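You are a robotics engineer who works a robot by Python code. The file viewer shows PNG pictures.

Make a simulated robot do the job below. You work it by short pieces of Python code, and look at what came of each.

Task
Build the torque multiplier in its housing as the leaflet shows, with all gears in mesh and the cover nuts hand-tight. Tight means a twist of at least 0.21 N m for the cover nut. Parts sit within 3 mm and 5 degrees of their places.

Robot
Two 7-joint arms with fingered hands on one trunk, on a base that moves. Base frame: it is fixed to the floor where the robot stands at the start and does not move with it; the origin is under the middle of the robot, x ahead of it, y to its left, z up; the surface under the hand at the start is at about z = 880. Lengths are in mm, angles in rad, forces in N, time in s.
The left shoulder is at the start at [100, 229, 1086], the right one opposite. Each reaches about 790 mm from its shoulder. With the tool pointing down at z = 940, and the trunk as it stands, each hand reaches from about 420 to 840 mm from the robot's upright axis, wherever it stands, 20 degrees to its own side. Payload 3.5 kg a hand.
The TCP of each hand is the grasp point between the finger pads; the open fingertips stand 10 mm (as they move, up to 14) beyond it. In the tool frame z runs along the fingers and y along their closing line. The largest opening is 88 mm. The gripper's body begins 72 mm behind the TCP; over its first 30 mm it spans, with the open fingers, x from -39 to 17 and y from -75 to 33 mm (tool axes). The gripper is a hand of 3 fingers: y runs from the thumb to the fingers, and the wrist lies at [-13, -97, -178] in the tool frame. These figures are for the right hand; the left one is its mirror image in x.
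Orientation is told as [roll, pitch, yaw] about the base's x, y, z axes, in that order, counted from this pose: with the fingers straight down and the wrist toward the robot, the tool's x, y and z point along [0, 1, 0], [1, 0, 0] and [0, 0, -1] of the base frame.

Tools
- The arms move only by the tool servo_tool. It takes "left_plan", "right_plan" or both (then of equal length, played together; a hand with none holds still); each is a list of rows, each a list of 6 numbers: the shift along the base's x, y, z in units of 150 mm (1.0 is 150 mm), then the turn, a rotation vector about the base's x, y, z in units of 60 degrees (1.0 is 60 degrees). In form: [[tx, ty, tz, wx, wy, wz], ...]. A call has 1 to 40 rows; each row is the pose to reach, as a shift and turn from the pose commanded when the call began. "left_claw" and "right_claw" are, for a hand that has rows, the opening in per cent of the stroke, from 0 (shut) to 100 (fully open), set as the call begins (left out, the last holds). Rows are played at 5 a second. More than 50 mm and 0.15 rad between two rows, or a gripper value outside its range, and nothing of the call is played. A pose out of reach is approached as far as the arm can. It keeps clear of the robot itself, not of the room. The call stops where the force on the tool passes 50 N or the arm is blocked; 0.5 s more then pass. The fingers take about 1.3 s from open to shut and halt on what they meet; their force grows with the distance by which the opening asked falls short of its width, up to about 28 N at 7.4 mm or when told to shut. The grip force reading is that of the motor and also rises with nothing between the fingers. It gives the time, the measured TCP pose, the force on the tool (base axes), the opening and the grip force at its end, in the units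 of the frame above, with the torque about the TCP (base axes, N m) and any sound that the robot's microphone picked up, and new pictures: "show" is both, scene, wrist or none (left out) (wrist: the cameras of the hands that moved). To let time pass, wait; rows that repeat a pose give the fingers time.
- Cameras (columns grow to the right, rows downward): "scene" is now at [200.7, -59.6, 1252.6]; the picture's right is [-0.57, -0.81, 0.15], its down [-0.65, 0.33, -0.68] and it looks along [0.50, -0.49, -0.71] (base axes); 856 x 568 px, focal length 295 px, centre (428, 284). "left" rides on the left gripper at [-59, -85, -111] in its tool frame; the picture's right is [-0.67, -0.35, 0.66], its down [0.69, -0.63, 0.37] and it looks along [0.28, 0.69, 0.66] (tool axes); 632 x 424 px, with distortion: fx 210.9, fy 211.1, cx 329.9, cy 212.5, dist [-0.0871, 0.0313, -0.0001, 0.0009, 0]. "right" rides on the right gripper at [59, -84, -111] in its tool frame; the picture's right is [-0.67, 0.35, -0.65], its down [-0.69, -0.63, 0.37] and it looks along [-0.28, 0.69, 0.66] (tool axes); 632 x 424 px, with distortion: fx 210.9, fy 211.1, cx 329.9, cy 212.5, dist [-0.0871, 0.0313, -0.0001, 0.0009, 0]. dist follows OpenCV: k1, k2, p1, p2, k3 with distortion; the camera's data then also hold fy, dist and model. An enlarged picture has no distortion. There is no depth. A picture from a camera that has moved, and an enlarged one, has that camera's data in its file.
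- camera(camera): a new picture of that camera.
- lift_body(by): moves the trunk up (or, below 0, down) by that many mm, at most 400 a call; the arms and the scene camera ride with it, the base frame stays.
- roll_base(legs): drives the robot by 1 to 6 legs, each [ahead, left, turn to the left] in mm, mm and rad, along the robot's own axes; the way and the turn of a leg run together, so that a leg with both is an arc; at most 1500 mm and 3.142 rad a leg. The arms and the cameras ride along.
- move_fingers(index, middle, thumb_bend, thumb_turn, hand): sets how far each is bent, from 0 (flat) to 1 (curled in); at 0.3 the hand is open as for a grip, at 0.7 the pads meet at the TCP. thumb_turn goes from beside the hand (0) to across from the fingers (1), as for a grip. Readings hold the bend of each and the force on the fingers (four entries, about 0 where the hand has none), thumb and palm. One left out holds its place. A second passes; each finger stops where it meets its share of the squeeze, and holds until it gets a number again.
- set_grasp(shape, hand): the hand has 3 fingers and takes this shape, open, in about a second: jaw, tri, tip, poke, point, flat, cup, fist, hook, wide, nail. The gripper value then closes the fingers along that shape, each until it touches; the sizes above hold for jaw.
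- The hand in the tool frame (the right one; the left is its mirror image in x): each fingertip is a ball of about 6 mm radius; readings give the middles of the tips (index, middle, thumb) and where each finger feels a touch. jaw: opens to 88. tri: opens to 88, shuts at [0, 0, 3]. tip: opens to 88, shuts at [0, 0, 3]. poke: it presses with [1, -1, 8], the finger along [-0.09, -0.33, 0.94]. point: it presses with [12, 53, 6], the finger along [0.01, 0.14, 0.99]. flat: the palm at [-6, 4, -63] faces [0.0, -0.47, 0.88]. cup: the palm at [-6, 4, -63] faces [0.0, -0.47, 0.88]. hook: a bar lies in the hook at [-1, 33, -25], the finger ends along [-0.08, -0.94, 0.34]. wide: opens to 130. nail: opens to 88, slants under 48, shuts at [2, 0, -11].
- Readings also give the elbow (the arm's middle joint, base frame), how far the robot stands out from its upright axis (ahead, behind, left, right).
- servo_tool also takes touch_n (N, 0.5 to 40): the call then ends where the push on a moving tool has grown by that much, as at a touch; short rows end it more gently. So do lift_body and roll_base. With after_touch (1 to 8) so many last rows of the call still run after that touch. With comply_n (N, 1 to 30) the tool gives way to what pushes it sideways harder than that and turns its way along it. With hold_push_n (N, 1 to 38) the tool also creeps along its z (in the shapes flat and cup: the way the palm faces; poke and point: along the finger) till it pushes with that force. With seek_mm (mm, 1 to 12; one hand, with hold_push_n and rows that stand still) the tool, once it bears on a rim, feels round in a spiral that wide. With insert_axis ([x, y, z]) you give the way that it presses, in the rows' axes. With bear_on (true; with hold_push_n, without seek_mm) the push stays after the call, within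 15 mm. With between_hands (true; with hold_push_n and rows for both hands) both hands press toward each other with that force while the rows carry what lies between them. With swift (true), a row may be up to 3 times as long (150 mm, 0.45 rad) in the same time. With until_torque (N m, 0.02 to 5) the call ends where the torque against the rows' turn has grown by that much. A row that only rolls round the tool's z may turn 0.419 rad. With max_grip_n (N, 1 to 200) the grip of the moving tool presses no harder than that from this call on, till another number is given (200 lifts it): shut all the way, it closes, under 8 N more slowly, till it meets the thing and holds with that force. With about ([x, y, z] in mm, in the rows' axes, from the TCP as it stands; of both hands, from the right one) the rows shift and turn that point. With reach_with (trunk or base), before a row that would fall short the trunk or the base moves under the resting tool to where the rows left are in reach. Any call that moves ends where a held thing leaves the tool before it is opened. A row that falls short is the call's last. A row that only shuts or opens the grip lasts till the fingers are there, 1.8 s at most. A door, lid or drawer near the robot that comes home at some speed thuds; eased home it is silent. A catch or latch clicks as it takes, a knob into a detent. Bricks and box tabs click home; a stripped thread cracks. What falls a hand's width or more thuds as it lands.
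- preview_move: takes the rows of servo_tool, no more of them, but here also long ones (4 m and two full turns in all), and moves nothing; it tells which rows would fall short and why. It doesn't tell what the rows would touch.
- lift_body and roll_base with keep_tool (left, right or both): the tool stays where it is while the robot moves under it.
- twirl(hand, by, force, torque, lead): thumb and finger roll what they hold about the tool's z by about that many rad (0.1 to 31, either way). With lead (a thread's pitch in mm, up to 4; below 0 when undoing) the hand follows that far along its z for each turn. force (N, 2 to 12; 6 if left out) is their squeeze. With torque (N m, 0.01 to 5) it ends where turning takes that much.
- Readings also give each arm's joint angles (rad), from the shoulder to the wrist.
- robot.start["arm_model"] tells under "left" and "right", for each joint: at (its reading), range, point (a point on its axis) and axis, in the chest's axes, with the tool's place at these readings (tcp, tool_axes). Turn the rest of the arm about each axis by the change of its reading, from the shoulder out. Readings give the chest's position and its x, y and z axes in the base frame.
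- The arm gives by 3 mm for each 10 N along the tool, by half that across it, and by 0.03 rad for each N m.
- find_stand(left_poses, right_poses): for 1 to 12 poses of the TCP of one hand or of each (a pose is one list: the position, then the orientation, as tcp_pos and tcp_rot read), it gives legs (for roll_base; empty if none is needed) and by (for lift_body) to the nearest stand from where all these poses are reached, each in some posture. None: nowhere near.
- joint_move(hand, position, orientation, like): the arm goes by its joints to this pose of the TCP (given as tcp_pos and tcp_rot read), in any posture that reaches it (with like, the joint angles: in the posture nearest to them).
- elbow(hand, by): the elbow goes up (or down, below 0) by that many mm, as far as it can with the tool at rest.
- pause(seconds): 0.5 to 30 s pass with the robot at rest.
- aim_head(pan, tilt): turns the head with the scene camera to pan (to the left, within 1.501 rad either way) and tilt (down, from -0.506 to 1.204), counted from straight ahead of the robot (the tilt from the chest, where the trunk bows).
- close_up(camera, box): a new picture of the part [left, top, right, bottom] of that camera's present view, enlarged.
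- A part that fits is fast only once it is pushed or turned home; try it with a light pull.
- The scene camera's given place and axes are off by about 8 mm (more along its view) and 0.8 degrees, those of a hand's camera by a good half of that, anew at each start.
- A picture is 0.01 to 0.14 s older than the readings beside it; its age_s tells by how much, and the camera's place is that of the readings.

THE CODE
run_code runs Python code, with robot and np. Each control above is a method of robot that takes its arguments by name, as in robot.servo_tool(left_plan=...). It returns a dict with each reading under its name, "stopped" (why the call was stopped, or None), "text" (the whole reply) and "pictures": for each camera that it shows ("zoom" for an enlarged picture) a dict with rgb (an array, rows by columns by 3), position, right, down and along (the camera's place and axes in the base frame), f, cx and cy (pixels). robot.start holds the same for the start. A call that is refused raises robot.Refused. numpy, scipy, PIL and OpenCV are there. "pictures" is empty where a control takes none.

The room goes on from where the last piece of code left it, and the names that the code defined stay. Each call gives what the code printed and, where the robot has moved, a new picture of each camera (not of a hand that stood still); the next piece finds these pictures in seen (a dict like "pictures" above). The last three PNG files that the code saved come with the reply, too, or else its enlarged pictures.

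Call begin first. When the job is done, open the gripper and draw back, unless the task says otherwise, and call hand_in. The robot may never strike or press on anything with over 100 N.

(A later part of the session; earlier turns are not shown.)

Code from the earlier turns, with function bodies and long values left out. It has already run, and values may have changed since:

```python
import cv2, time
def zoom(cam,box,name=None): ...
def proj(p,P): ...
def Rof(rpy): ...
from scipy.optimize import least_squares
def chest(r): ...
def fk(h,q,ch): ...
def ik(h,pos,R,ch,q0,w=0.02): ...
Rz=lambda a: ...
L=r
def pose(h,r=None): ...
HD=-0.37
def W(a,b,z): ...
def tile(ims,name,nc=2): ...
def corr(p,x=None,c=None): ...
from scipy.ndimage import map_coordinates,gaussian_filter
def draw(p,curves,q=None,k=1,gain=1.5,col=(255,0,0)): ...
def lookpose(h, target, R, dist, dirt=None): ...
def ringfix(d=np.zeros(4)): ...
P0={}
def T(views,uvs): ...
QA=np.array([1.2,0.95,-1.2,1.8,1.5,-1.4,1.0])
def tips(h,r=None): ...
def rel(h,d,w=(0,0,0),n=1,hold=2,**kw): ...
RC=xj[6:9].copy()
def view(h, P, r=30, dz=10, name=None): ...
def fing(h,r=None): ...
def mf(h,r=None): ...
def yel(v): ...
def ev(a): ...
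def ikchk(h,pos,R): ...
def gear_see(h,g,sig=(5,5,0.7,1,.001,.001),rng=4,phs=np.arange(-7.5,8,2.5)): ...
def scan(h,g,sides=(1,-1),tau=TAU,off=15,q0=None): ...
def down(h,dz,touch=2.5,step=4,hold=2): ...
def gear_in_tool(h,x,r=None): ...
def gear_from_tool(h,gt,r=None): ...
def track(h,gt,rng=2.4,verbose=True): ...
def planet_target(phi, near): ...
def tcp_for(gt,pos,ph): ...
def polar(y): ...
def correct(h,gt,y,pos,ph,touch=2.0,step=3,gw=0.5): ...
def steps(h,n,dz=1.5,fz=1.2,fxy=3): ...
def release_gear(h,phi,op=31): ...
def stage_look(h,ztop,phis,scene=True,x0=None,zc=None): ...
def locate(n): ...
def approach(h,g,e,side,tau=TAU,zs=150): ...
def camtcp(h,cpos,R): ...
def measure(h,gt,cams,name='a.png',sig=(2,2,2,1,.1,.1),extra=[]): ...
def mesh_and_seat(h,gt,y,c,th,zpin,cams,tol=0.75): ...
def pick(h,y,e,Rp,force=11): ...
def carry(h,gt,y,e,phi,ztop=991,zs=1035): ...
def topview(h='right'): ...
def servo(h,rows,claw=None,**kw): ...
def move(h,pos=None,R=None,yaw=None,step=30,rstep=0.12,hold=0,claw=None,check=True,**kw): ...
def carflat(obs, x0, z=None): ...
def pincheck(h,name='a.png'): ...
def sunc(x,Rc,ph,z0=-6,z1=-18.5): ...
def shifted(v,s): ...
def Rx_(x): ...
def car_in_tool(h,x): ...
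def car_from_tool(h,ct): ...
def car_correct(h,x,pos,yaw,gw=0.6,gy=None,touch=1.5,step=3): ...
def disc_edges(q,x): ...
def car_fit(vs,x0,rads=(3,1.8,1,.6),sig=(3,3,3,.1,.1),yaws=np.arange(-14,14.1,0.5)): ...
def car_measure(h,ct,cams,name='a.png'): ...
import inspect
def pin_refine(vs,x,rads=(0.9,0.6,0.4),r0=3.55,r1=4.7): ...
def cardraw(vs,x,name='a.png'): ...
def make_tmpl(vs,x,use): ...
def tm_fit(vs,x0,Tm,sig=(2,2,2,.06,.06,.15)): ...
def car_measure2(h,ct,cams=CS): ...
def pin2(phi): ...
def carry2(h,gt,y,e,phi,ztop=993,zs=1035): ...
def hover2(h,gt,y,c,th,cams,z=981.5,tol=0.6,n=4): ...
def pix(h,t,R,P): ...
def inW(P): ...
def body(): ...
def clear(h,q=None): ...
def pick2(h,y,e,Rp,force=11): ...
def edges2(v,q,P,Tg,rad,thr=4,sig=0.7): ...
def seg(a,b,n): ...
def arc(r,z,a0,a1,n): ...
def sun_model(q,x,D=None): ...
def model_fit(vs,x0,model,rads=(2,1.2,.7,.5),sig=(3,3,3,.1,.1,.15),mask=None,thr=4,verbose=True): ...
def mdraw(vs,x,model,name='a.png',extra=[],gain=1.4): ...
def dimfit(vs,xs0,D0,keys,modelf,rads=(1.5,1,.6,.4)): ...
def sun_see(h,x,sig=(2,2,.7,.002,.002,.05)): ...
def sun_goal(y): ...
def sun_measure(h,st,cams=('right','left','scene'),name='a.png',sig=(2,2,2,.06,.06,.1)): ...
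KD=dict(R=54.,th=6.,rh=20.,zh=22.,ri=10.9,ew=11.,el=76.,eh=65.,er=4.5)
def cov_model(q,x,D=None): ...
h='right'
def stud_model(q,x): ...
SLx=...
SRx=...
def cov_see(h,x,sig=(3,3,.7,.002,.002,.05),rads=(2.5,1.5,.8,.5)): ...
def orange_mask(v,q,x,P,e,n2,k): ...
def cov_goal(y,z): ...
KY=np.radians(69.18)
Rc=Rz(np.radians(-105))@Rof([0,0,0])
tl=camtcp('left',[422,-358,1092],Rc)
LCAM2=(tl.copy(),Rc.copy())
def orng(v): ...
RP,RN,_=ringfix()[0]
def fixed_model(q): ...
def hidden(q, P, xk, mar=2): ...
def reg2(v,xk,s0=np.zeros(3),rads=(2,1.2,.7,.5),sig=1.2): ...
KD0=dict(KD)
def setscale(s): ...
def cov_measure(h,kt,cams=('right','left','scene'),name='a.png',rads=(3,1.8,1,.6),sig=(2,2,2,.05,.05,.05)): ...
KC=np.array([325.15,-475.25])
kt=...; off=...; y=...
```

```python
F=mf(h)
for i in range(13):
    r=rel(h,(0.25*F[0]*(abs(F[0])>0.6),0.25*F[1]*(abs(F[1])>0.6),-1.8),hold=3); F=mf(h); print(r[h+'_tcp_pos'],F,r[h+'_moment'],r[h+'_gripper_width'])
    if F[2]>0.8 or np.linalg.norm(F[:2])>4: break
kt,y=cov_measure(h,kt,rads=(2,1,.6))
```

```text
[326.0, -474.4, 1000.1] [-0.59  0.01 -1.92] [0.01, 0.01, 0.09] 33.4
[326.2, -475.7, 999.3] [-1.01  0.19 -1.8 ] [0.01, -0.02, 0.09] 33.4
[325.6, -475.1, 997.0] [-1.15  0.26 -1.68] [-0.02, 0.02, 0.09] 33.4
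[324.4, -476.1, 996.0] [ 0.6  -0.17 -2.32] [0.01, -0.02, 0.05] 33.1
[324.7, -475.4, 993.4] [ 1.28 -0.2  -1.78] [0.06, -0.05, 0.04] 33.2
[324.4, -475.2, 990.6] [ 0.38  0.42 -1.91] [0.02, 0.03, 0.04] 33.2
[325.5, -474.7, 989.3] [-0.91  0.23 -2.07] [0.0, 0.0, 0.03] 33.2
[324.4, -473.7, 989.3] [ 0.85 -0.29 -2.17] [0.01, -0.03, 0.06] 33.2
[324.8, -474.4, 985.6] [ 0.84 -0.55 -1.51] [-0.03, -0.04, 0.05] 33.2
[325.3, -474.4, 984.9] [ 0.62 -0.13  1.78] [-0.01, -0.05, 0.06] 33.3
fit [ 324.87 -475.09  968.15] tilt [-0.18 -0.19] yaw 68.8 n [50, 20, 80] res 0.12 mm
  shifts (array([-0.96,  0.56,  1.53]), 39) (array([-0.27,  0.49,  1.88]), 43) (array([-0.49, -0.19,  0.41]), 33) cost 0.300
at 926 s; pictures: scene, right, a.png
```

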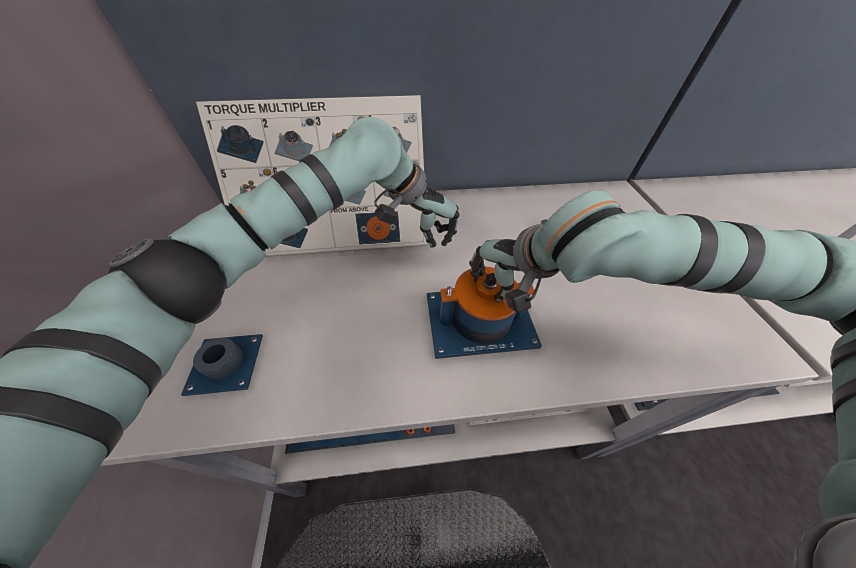

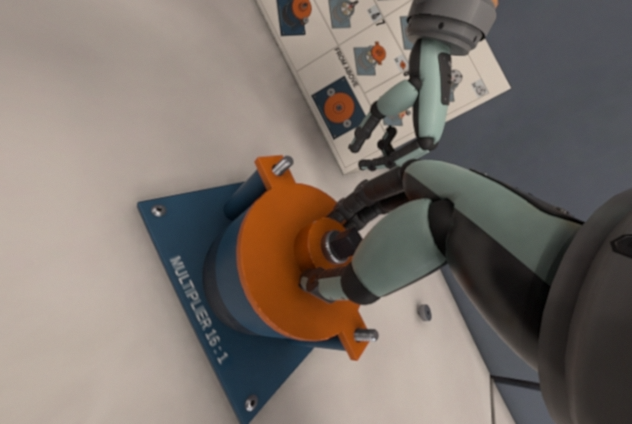

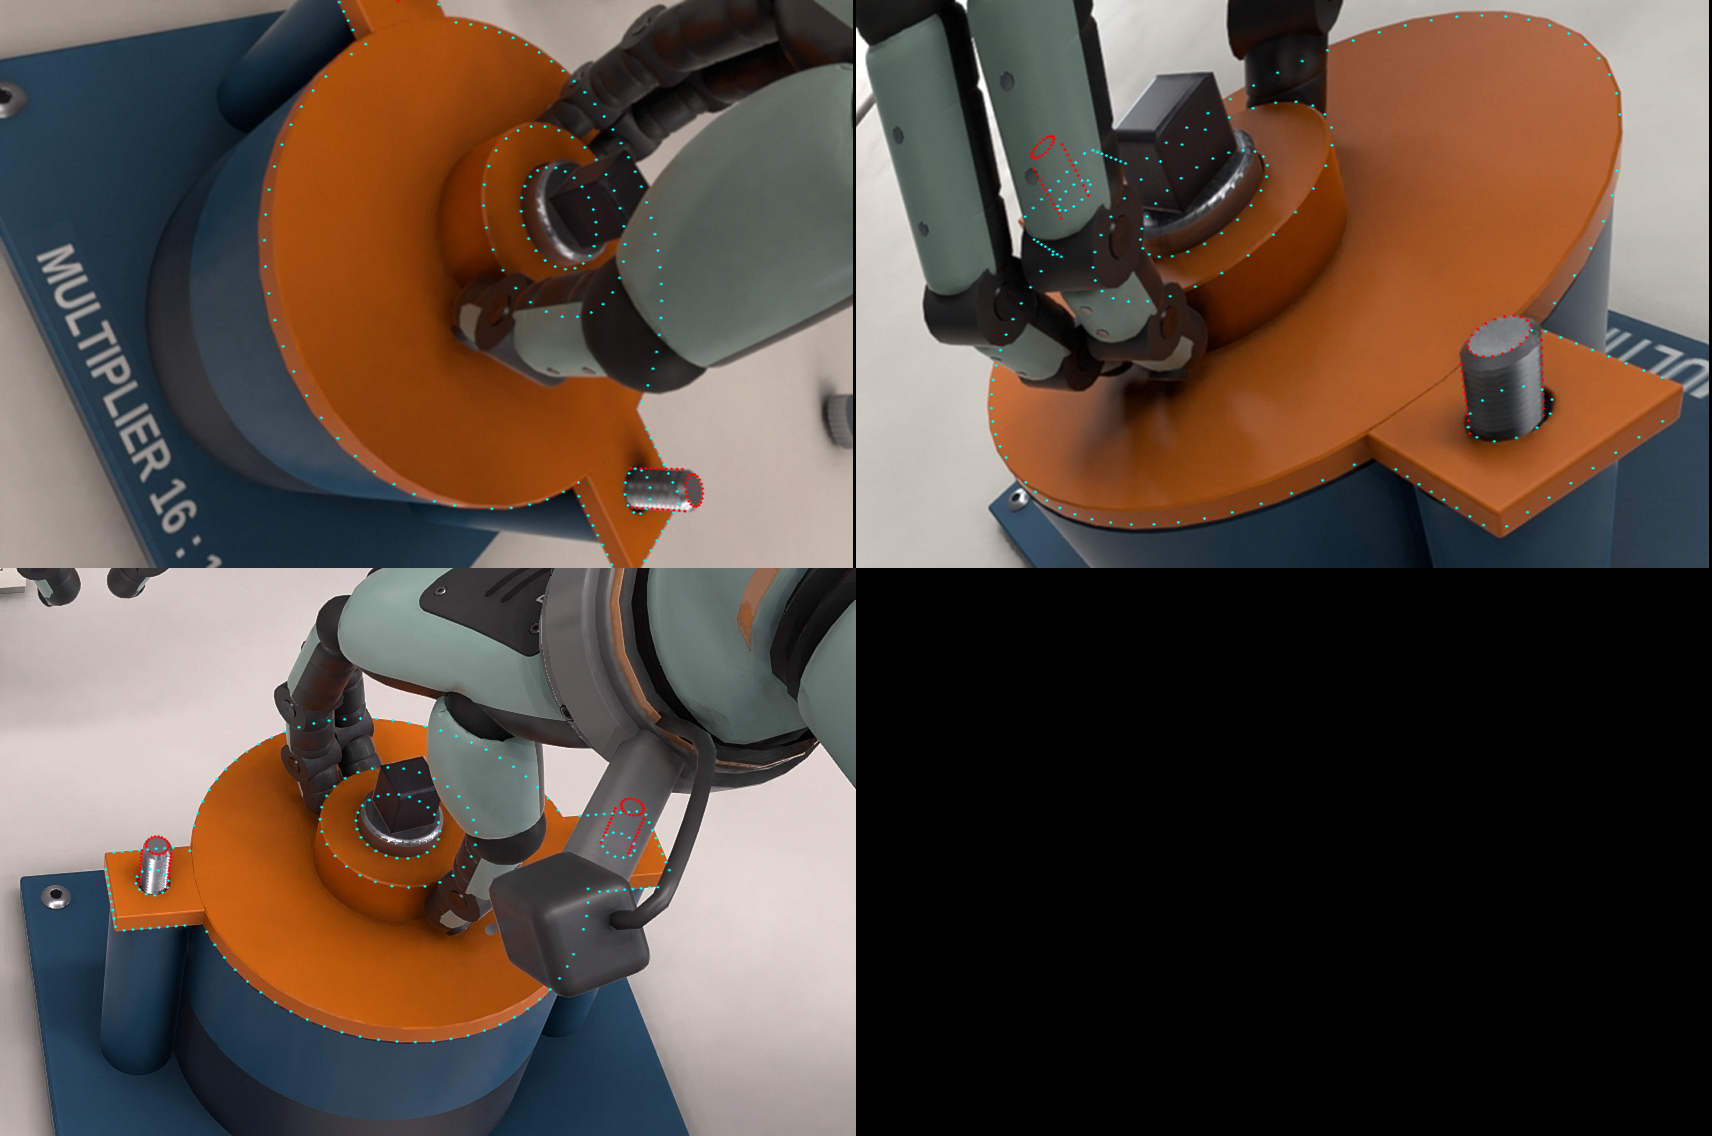

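```python
r=rel(h,(0,0,0.5),hold=0); r=servo(h,[[0]*6]*6,claw=60); print(mf(h)); fing(h)
r=rel(h,(0,0,35),n=7,hold=1,touch_n=3); print(r['stopped'],mf(h))
r=rel(h,(0,0,30),n=2,hold=0)
N2=np.r_[P0['n2'][:2],890]
R=Rz(HD+0.1)@Rof([0,np.radians(0),0]); t=lookpose('right',N2,R,170,[-0.03,0.5,0.87]); print(t,inW(t)); ikchk('right',t,R)
r=move('right',np.r_[t[:2],1050],R,step=25); r=move('right',t,R,step=15,hold=3); clear('right')
vr=view('right',N2,18,12); vsn=view('scene',N2,18,12); vc=view('scene',RC-[0,0,5],66,25); vl=view('left',RC+[0,0,5],62,15)
tile([draw(vr,[],None,1.35,1.3),draw(vsn,[],None,1,1.3),draw(vc,[],None,1,1.3),draw(vl,[],None,1.35,1.3)],'a.png')
```

```text
[0.15 0.16 0.23]
 w 54.1 tips [[5.0, 31.6, 3.7], [-9.0, 32.3, 3.8], [0.1, -33.9, 2.8]] ff [0.0, 0.0, 0.1, 0.1, 0.0, 0.0]
None [-0.5  0.3  0.2]
[ 463.1  -822.23  926.33] [ 760.25 -425.61  926.33]
ik [ 1.17  0.74 -0.19  0.6   1.23 -1.29  0.04] 0.01 margin 0.57 elbow [ 133.59 -641.04 1085.5 ]
 arm axis to work 239 mm, lowest z 1110 elbow [ 375. -406. 1111.] wrist [ 659. -448. 1110.]
at 938 s; pictures: scene, right, a.png
```

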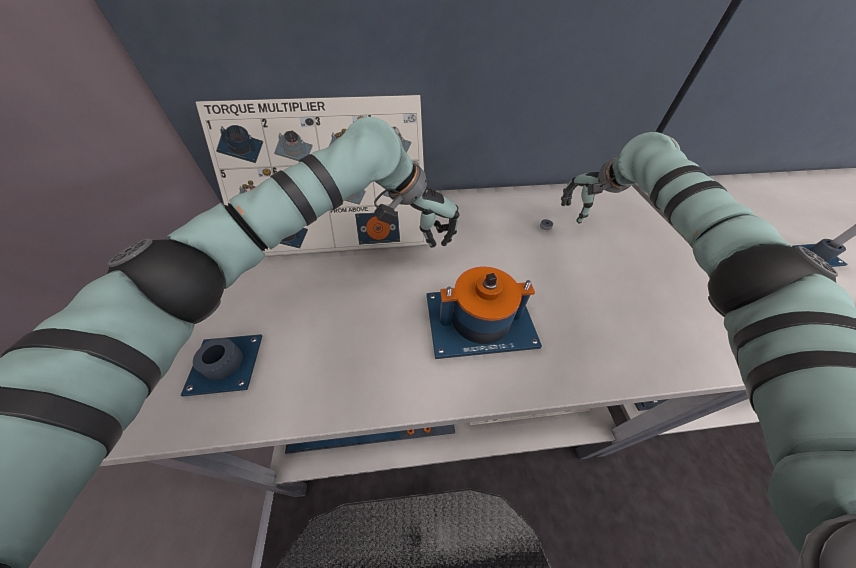

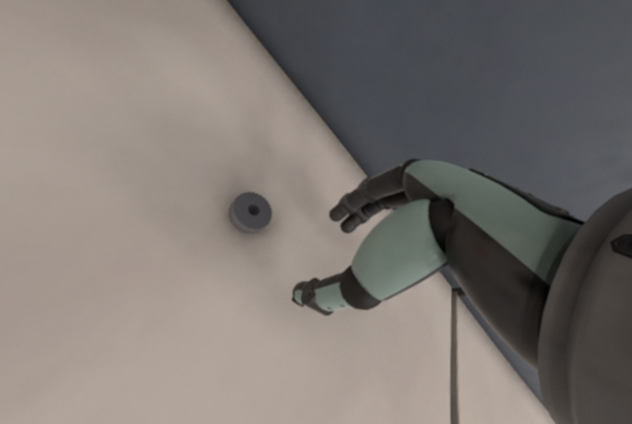

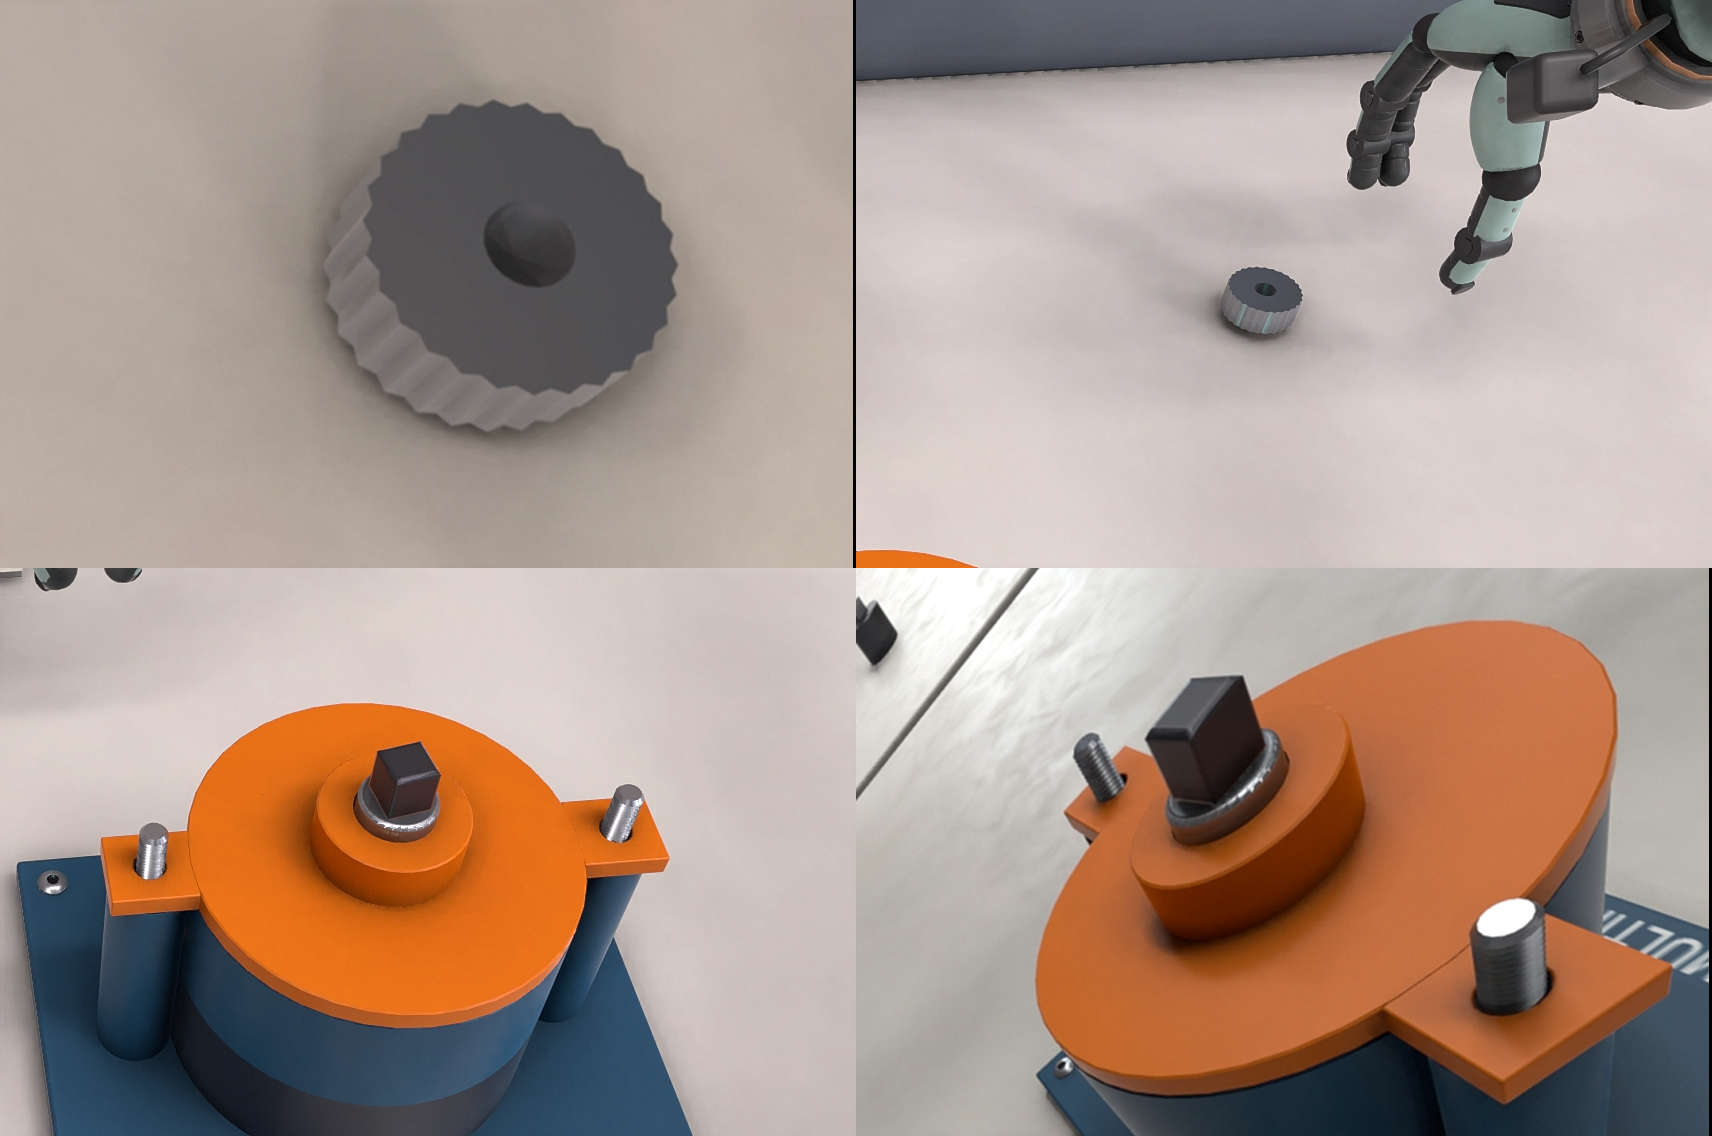

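```python
k=1.35; nc=T([vr,vsn],[(530/k,243/k),(410,289)]); print(nc)
ND=dict(R=14.7,zt=18.,zb=5.,ri=4.2)
def nut_model(q,x,D=None):
    D=D or ND; c=Rx_(x).T@(q['position']-x[:3]); a0=np.arctan2(c[1],c[0]); da=np.arccos(min(1,14.7/np.hypot(c[0],c[1])))
    E=[arc(D['R'],D['zt'],a0-np.pi,a0+np.pi*35/36,48),arc(D['R'],D['zb'],a0-da+.1,a0+da-.1,24),arc(D['ri'],D['zt'],0,2*np.pi*19/20,20)]
    for s_ in (1,-1):
        p=(D['R']+.3)*ev(a0+s_*da); E.append(seg(p+[0,0,D['zb']+1],p+[0,0,D['zt']-1],6))
    return np.vstack([e_[0] for e_ in E]),np.vstack([e_[1] for e_ in E])
ND['zt']=nc[0][2]-880.6; ND['zb']=ND['zt']-13
x0=np.r_[nc[0][:2],880.6,0,0,0]
D,xx=dimfit([vr,vsn],[x0,x0],ND,['R','zb','ri'],nut_model,rads=(2,1.2,.8,.6)); ND.update(D); print(ND)
tile([draw(v,[x_[:3]+nut_model(corr(v),x_)[0]@Rx_(x_).T],None,k_,1.3) for v,x_,k_ in zip([vr,vsn],xx,(1.35,1.0))],'a.png')
z=zoom('scene',[195,262,237,292]); z2=zoom('scene',[525,210,567,240]); tile([z,z2],'b.png')
```

```text
(array([ 479.57, -772.88,  897.13]), [0.17682815092555096, 0.1768281509255177])
{'R': np.float64(15.63), 'zb': np.float64(5.54), 'ri': np.float64(4.61)} [(array([ 479.7 , -772.93,  880.6 ]), np.float64(735.2)), (array([ 479.25, -772.42,  880.6 ]), np.float64(-16.3))] res 0.21174332158109324
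{'R': np.float64(15.629869753030517), 'zt': np.float64(16.531897309679266), 'zb': np.float64(5.539608975581812), 'ri': np.float64(4.605973824625439)}
at 938 s; pictures: a.png, b.png
```

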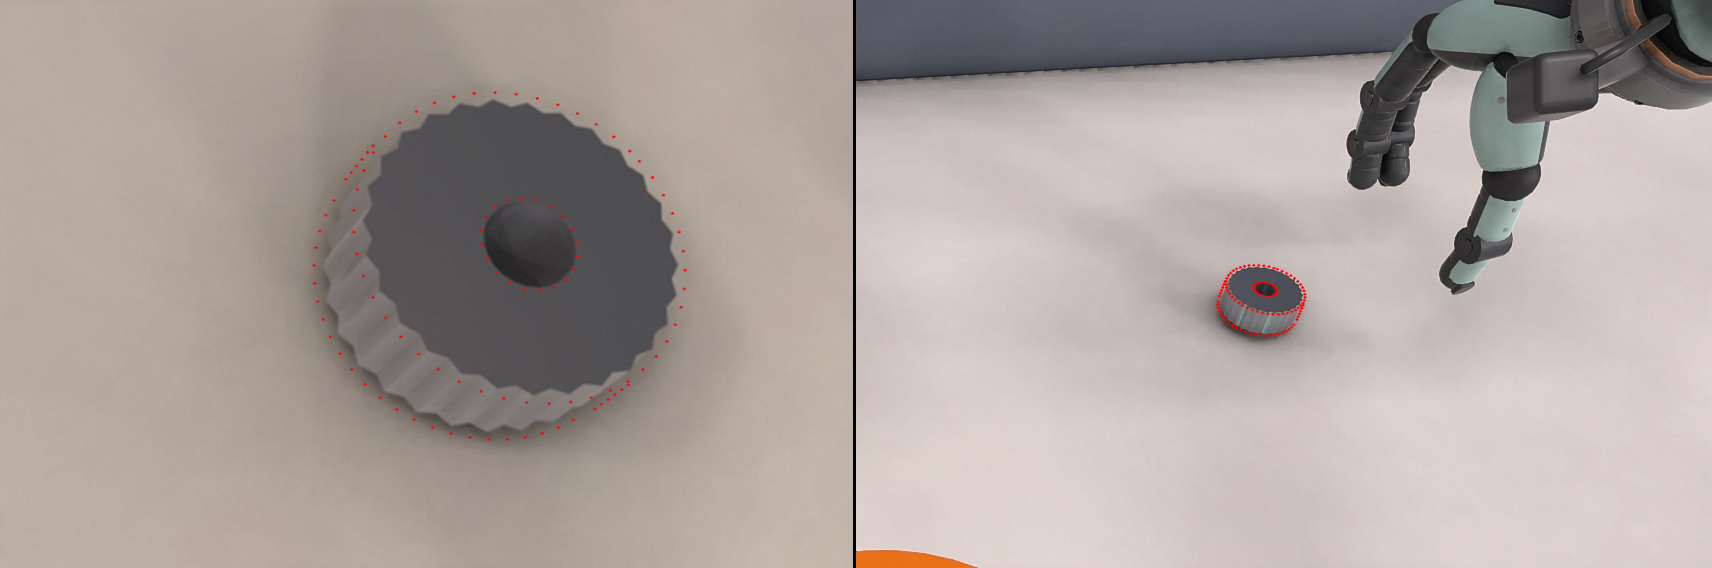

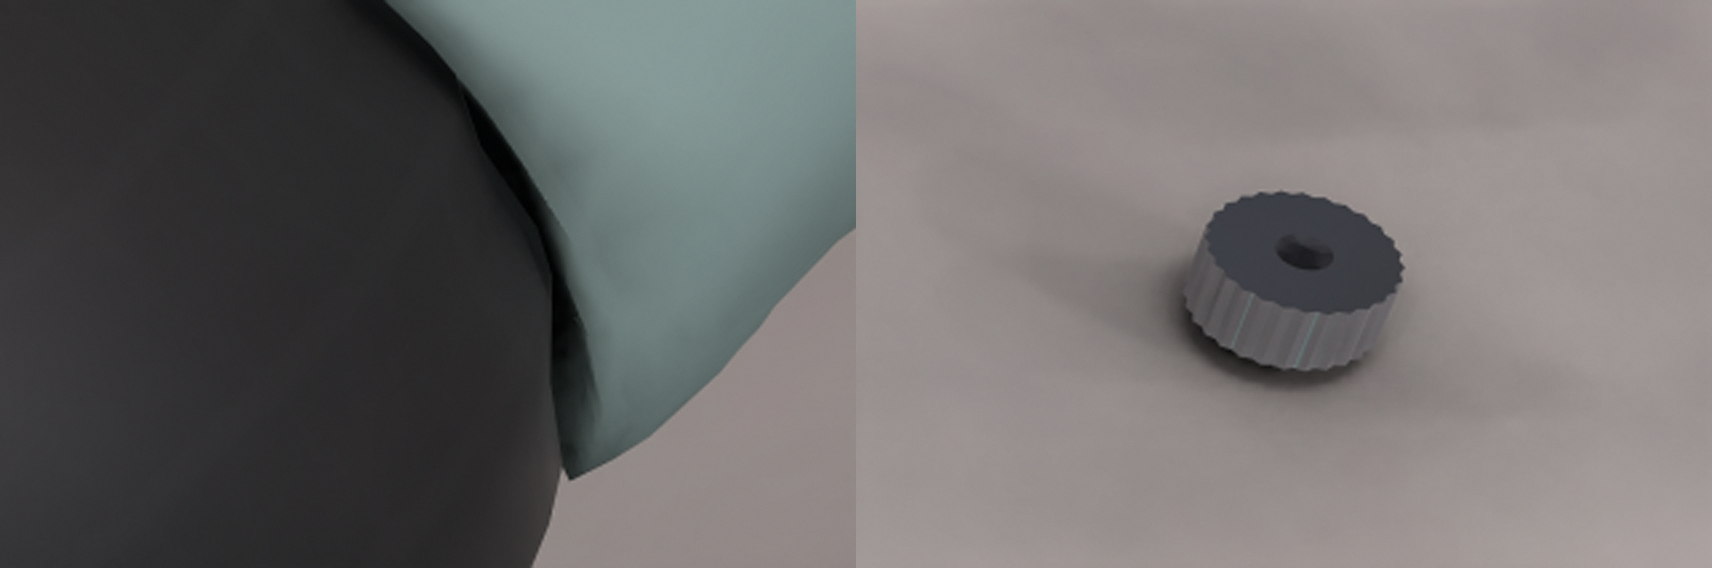

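```python
src=inspect.getsource(dimfit).replace("y[[0,1,5]]=u[len(keys)+3*i:][:3]","y[[0,1]]=u[len(keys)+3*i:][:2]").replace('def dimfit','def dimfit0').replace("x_scale='jac'","x_scale=1.0"); exec(src)
ND=dict(R=14.6,zt=16.8,zb=5.,ri=4.3)
D,xx=dimfit0([vr,vsn],[x0,x0],ND,['R','zb','ri'],nut_model,rads=(1.2,.8,.6)); ND.update(D); print(ND)
tile([draw(v,[x_[:3]+nut_model(corr(v),x_)[0]@Rx_(x_).T],None,k_,1.3) for v,x_,k_ in zip([vr,z2|{'cam':'scene'}],xx,(1.35,1.0))],'a.png')
XN2=xx[0].copy()
for yw in (-20,0,20):
    Rn=Rz(np.radians(yw))@Rof([0,np.radians(-2),0]); print(yw); ikchk('right',np.r_[XN2[:2],895],Rn)
print('at stud')
for yw in (-70,-50,-30,-10,10,30,50,70,90):
    Rn=Rz(np.radians(yw)); q,er,m=ik('right',np.r_[SRx[:2],995],Rn@Rof([0,0,0]),chest(L),QA,w=0.1); print(yw,q,'%.1f m %.2f'%(er,m),inW(fk('right',q,chest(L))[2][3]).round())
```

```text
{'R': np.float64(14.5), 'zb': np.float64(5.79), 'ri': np.float64(4.27)} [(array([ 479.52, -772.92,  880.6 ]), np.float64(0.0)), (array([ 478.99, -772.15,  880.6 ]), np.float64(0.0))] res 0.10808093259459291
{'R': np.float64(14.504899524906566), 'zt': 16.8, 'zb': np.float64(5.787677890682975), 'ri': np.float64(4.272547994050351)}
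-20
ik [ 1.05  0.77 -0.44  0.89  1.21 -1.18  0.39] 0.0 margin 0.86 elbow [ 110.76 -646.1  1054.44]
0
ik [ 1.11  0.63 -0.02  0.64  1.24 -1.33 -0.24] 0.0 margin 0.61 elbow [ 139.67 -623.39 1056.39]
20
ik [ 1.32  0.67 -0.28  0.21  1.68 -1.34 -0.8 ] 1.08 margin 0.18 elbow [ 166.46 -618.1  1113.15]
at stud
-70 [ 2.06  1.13 -1.91  2.23  1.86 -1.83  2.92] 0.0 m 0.08 [ 351. -397. 1301.]
-50 [ 1.74  1.29 -1.56  2.33  1.65 -1.85  2.55] 0.0 m 0.19 [ 331. -447. 1247.]
-30 [ 1.34  1.37 -1.11  2.36  1.52 -1.73  2.04] 0.0 m 0.15 [ 302. -481. 1191.]
-10 [ 0.97  1.36 -0.7   2.32  1.51 -1.57  1.47] 0.0 m 0.19 [ 276. -499. 1142.]
10 [ 0.85  1.37 -0.57  2.24  1.64 -1.35  0.91] 0.0 m 0.27 [ 260. -506. 1131.]
30 [ 0.83  1.35 -0.53  2.13  1.89 -1.29  0.37] 0.0 m 0.39 [ 260. -505. 1125.]
50 [ 0.82  1.24 -0.46  1.98  2.16 -1.48 -0.02] 0.0 m 0.53 [ 275. -493. 1101.]
70 [ 0.91  1.18 -0.52  1.84  2.41 -1.69 -0.32] 0.0 m 0.45 [ 298. -479. 1099.]
90 [ 1.07  1.16 -0.71  1.71  2.64 -1.86 -0.59] 0.0 m 0.22 [ 322. -464. 1119.]
at 938 s; pictures: a.png
```

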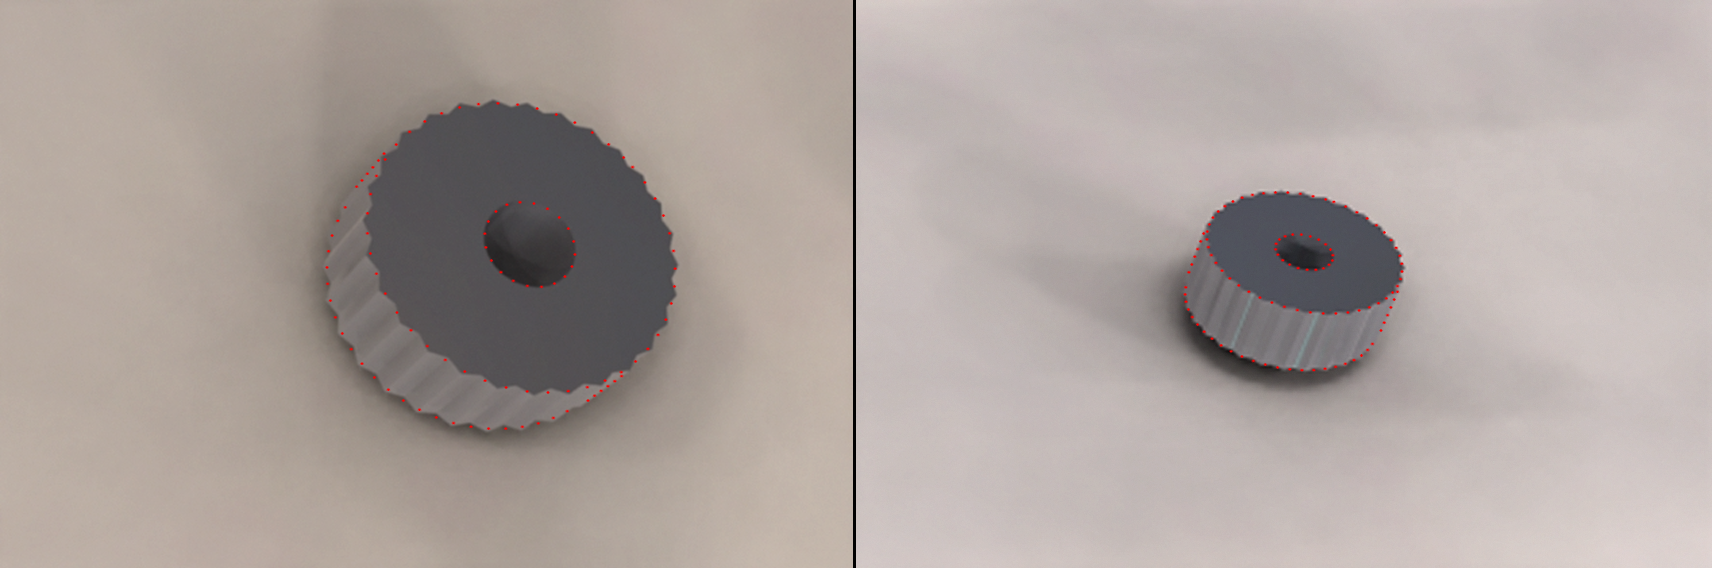

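```python
def nut_see(h,x,sig=(3,3,.7,.002,.002,1e-4),rads=(2.5,1.5,.8,.5)):
    v=view(h,x[:3]+[0,0,10],22,12); y=model_fit([v],x,nut_model,sig=sig,rads=rads); return y,v
def nut_goal(h,y,R,z=14.3): return np.r_[y[:2],y[2]+z]-R@[-1.2 if h=='right' else 1.2,-0.5,0]
h='right'; Rn=Rz(np.radians(-10))@Rof([0,np.radians(-2),0]); t=nut_goal(h,XN2,Rn)
r=move(h,[pose(h)[0][0],pose(h)[0][1],955],step=15,claw=50); r=move(h,t+[0,0,55],Rn,step=15,hold=1); r=down(h,28)
y,v=nut_see(h,XN2); d=nut_goal(h,y,Rn)-pose(h)[0]; print(d)
r=rel(h,(d[0],d[1],-4),n=2); r=down(h,-d[2]-4,touch=1.5,step=3); print(r[h+'_tcp_pos'],bool(r['stopped']),mf(h)); clear(h)
y,v=nut_see(h,y); d=nut_goal(h,y,Rn)-pose(h)[0]; print(d)
if np.linalg.norm(d)>0.9: r=rel(h,d); y,v=nut_see(h,y); print(nut_goal(h,y,Rn)-pose(h)[0])
vsn=view('scene',y[:3]+[0,0,20],22,25)
tile([draw(v,[y[:3]+nut_model(corr(v),y)[0]@Rx_(y).T,tips(h)],None,1.35,1.3),draw(vsn,[tips(h)],None,1,1.3)],'a.png'); fing(h)
```

```text
fit [ 479.09 -773.79  880.11] tilt [-0.    0.01] yaw -0.0 n [76] res 0.14 mm
[ -0.11  -0.49 -23.97]
[480.0, -773.2, 896.4] False [-0.04 -0.12 -0.04]
 arm axis to work 210 mm, lowest z 1075 elbow [ 371. -405. 1091.] wrist [ 657. -405. 1075.]
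fit [ 479.59 -774.08  879.78] tilt [-0.02 -0.01] yaw 0.0 n [82] res 0.14 mm
[ 0.29  0.22 -2.31]
fit [ 479.45 -772.8   880.26] tilt [-0.03 -0.01] yaw -0.0 n [76] res 0.12 mm
[-0.95 -0.11 -0.12]
 w 43.6 tips [[4.5, 28.0, 3.5], [-9.8, 26.8, 3.9], [-0.5, -28.6, 2.6]] ff [0.0, 0.0, 0.1, 0.1, 0.0, 0.0]
at 946 s; pictures: scene, right, a.png
```

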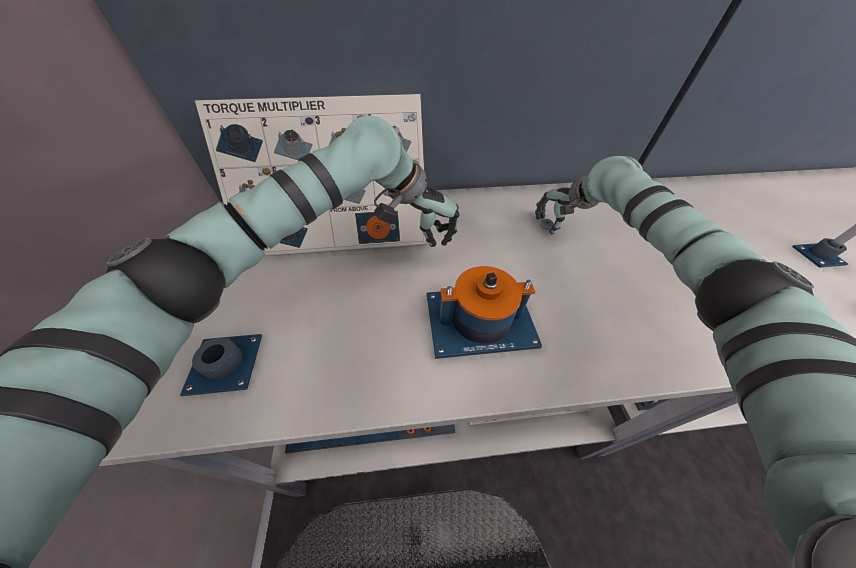

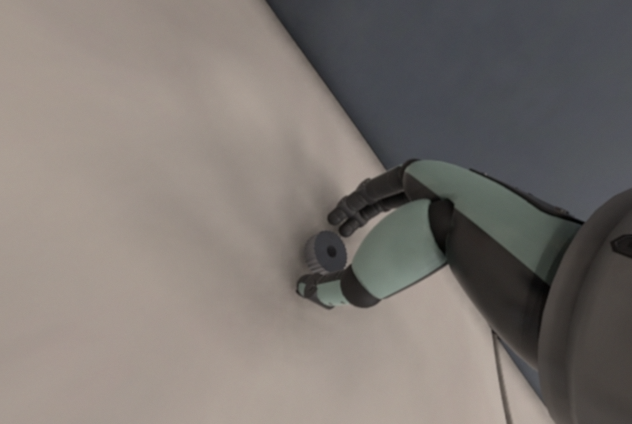

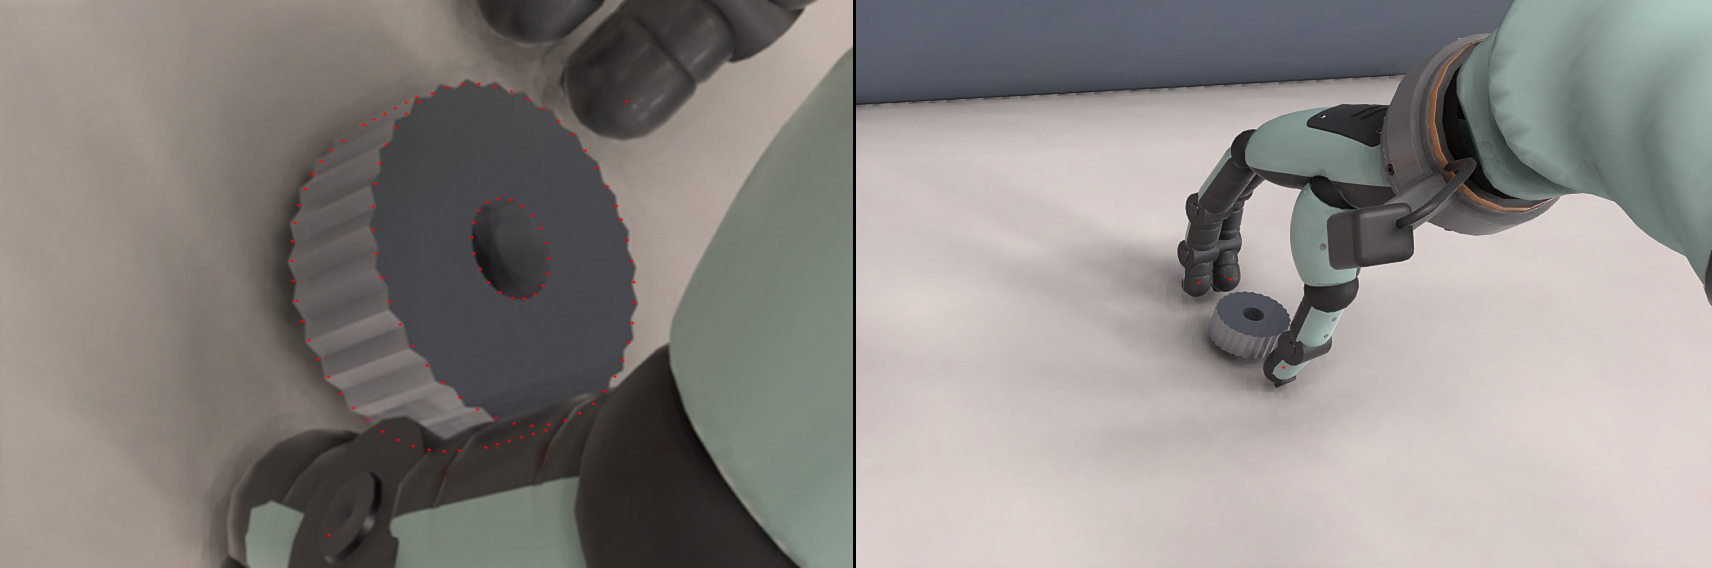

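```python
r=servo(h,[[0]*6]*4,claw=38,max_grip_n=10); fing(h)
r=servo(h,[[0]*6]*8,claw=0,max_grip_n=10); fing(h); print(mf(h),r[h+'_gripper_force'])
y2,v2=nut_see(h,y,sig=(2,2,.7,.03,.03,1e-4)); nt=car_in_tool(h,y2); print(nt[0])
r=rel(h,(0,0,12),n=4,hold=4); print(mf(h)); fing(h)
y,v=nut_see(h,car_from_tool(h,nt),sig=(2,2,2,.1,.1,1e-4)); nt=car_in_tool(h,y); print(nt[0],nt[1][:,2])
tile([draw(v2,[y2[:3]+nut_model(corr(v2),y2)[0]@Rx_(y2).T],None,1.35,1.3),draw(v,[y[:3]+nut_model(corr(v),y)[0]@Rx_(y).T],None,1.35,1.3)],'a.png')
```

```text
w 34.7 tips [[4.2, 22.5, 3.0], [-9.8, 22.9, 2.9], [0.7, -22.0, 1.7]] ff [0.0, 0.0, 0.0, 0.0, 0.0, 0.0]
 w 23.3 tips [[4.8, 16.6, 3.8], [-9.1, 17.0, 3.5], [0.3, -18.8, 2.1]] ff [5.4, 3.5, 0.0, 0.0, 8.7, 0.1]
[0.15 0.07 0.08] 10.0
fit [ 480.65 -772.91  880.82] tilt [ 0.27 -0.11] yaw 0.0 n [62] res 0.11 mm
[-1.32 -0.81 13.96]
[ 0.02 -0.18 -0.85]
 w 23.2 tips [[4.8, 16.6, 3.8], [-8.8, 16.9, 4.1], [0.3, -18.8, 2.1]] ff [5.4, 3.4, 0.0, 0.1, 8.7, 0.0]
fit [ 480.88 -775.37  890.77] tilt [ 1.83 -0.84] yaw 0.1 n [68] res 0.10 mm
[-1.2  -0.32 14.62] [-0.03  0.03 -1.  ]
at 951 s; pictures: scene, right, a.png
```

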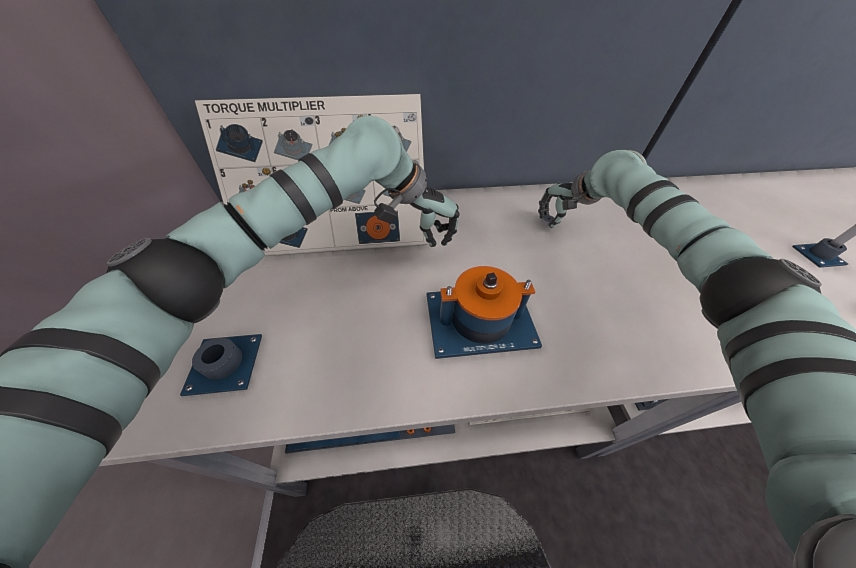

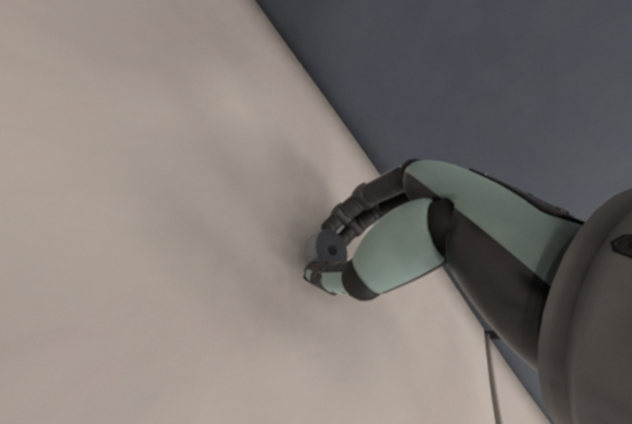

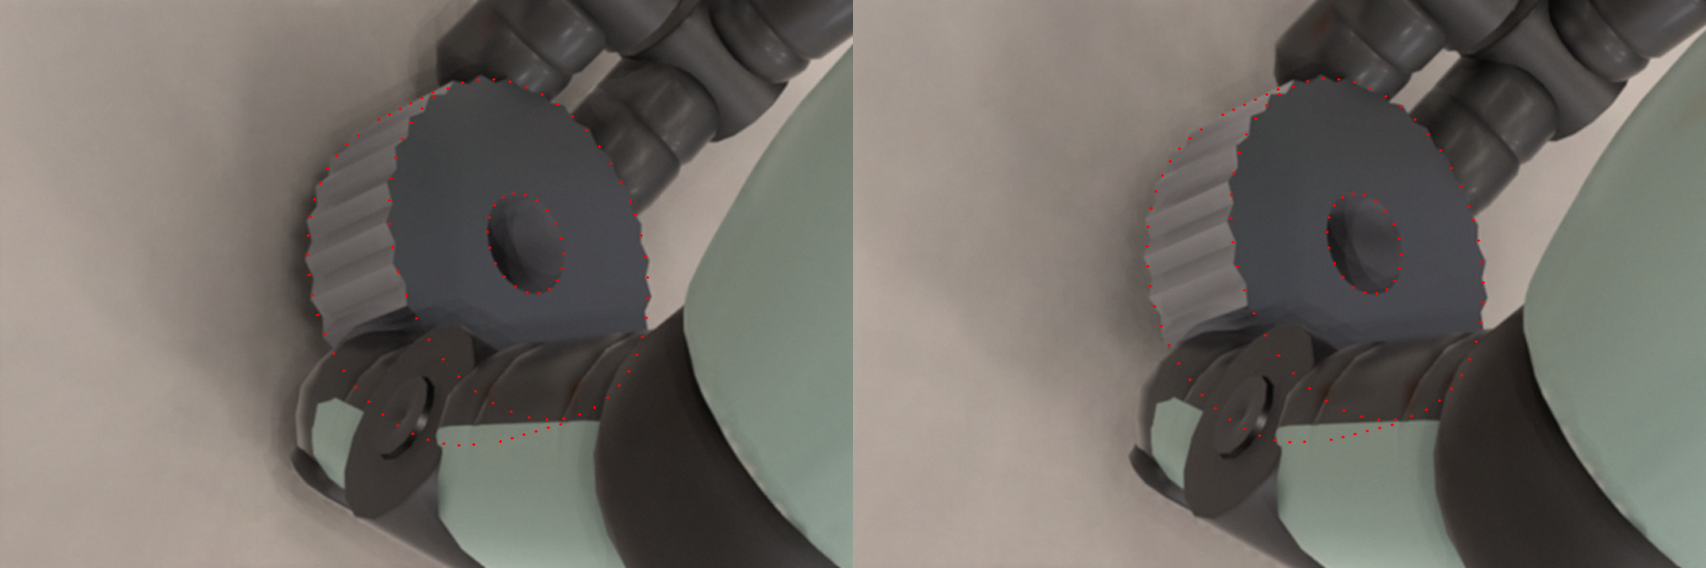

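```python
p=pose(h)[0]; r=move(h,[p[0]-40,p[1]+20,1060],step=15)
r=move('left',LCAM2[0]+[15,50,50],LCAM2[1],step=15); r=move('left',W(580,120,1080),Rof([0,0,np.radians(-60)]),step=25)
ch=chest(L)
for back in (0,60,100):
    c2=(ch[0]-back*ev(HD),ch[1])
    for hh,S in (('right',SRx),('right',SLx),('left',SLx)):
        o=[]
        for yw in range(-130,111,20):
            q,er,m=ik(hh,np.r_[S[:2],995],Rof([0,0,np.radians(yw)]),c2,QA,w=0.1)
            if er<0.1 and q[4]>0 and q[5]<0: o.append('%d:%.2f'%(yw,m))
        print(back,hh,'SR' if S is SRx else 'SL',*o)
```

```text
0 right SR -90:0.00 -70:0.08 -50:0.19 -30:0.16 -10:0.20 10:0.28 30:0.40 50:0.54 70:0.46 90:0.23 110:0.02
0 right SL -110:0.00 -90:0.00 -70:0.03 -50:0.19 -30:0.29 -10:0.25 10:0.28 30:0.37 50:0.49 70:0.64 90:0.45 110:0.22
0 left SL -130:0.74 -110:0.87 -90:0.75 -70:0.67 -50:0.65 -30:0.70 -10:0.43 10:0.22 30:0.05
60 right SR -110:0.00 -90:0.03 -70:0.26 -50:0.43 -30:0.40 -10:0.42 10:0.51 30:0.64 50:0.70 70:0.46 90:0.22 110:0.00
60 right SL -110:0.00 -90:0.02 -70:0.15 -50:0.39 -30:0.51 -10:0.49 10:0.52 30:0.62 50:0.76 70:0.68 90:0.43 110:0.18
60 left SL -130:0.64 -110:0.76 -90:0.85 -70:0.90 -50:0.87 -30:0.82 -10:0.63 10:0.36 30:0.15 50:0.00
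100 right SR -110:0.00 -90:0.13 -70:0.38 -50:0.61 -30:0.57 -10:0.59 10:0.68 30:0.83 50:0.72 70:0.48 90:0.23
100 right SL -110:0.00 -90:0.08 -70:0.25 -50:0.52 -30:0.68 -10:0.66 10:0.70 30:0.81 50:0.92 70:0.69 90:0.45 110:0.19
100 left SL -130:0.53 -110:0.66 -90:0.77 -70:0.84 -50:0.83 -30:0.78 -10:0.69 10:0.48 30:0.25
at 958 s; pictures: scene, right, left
```

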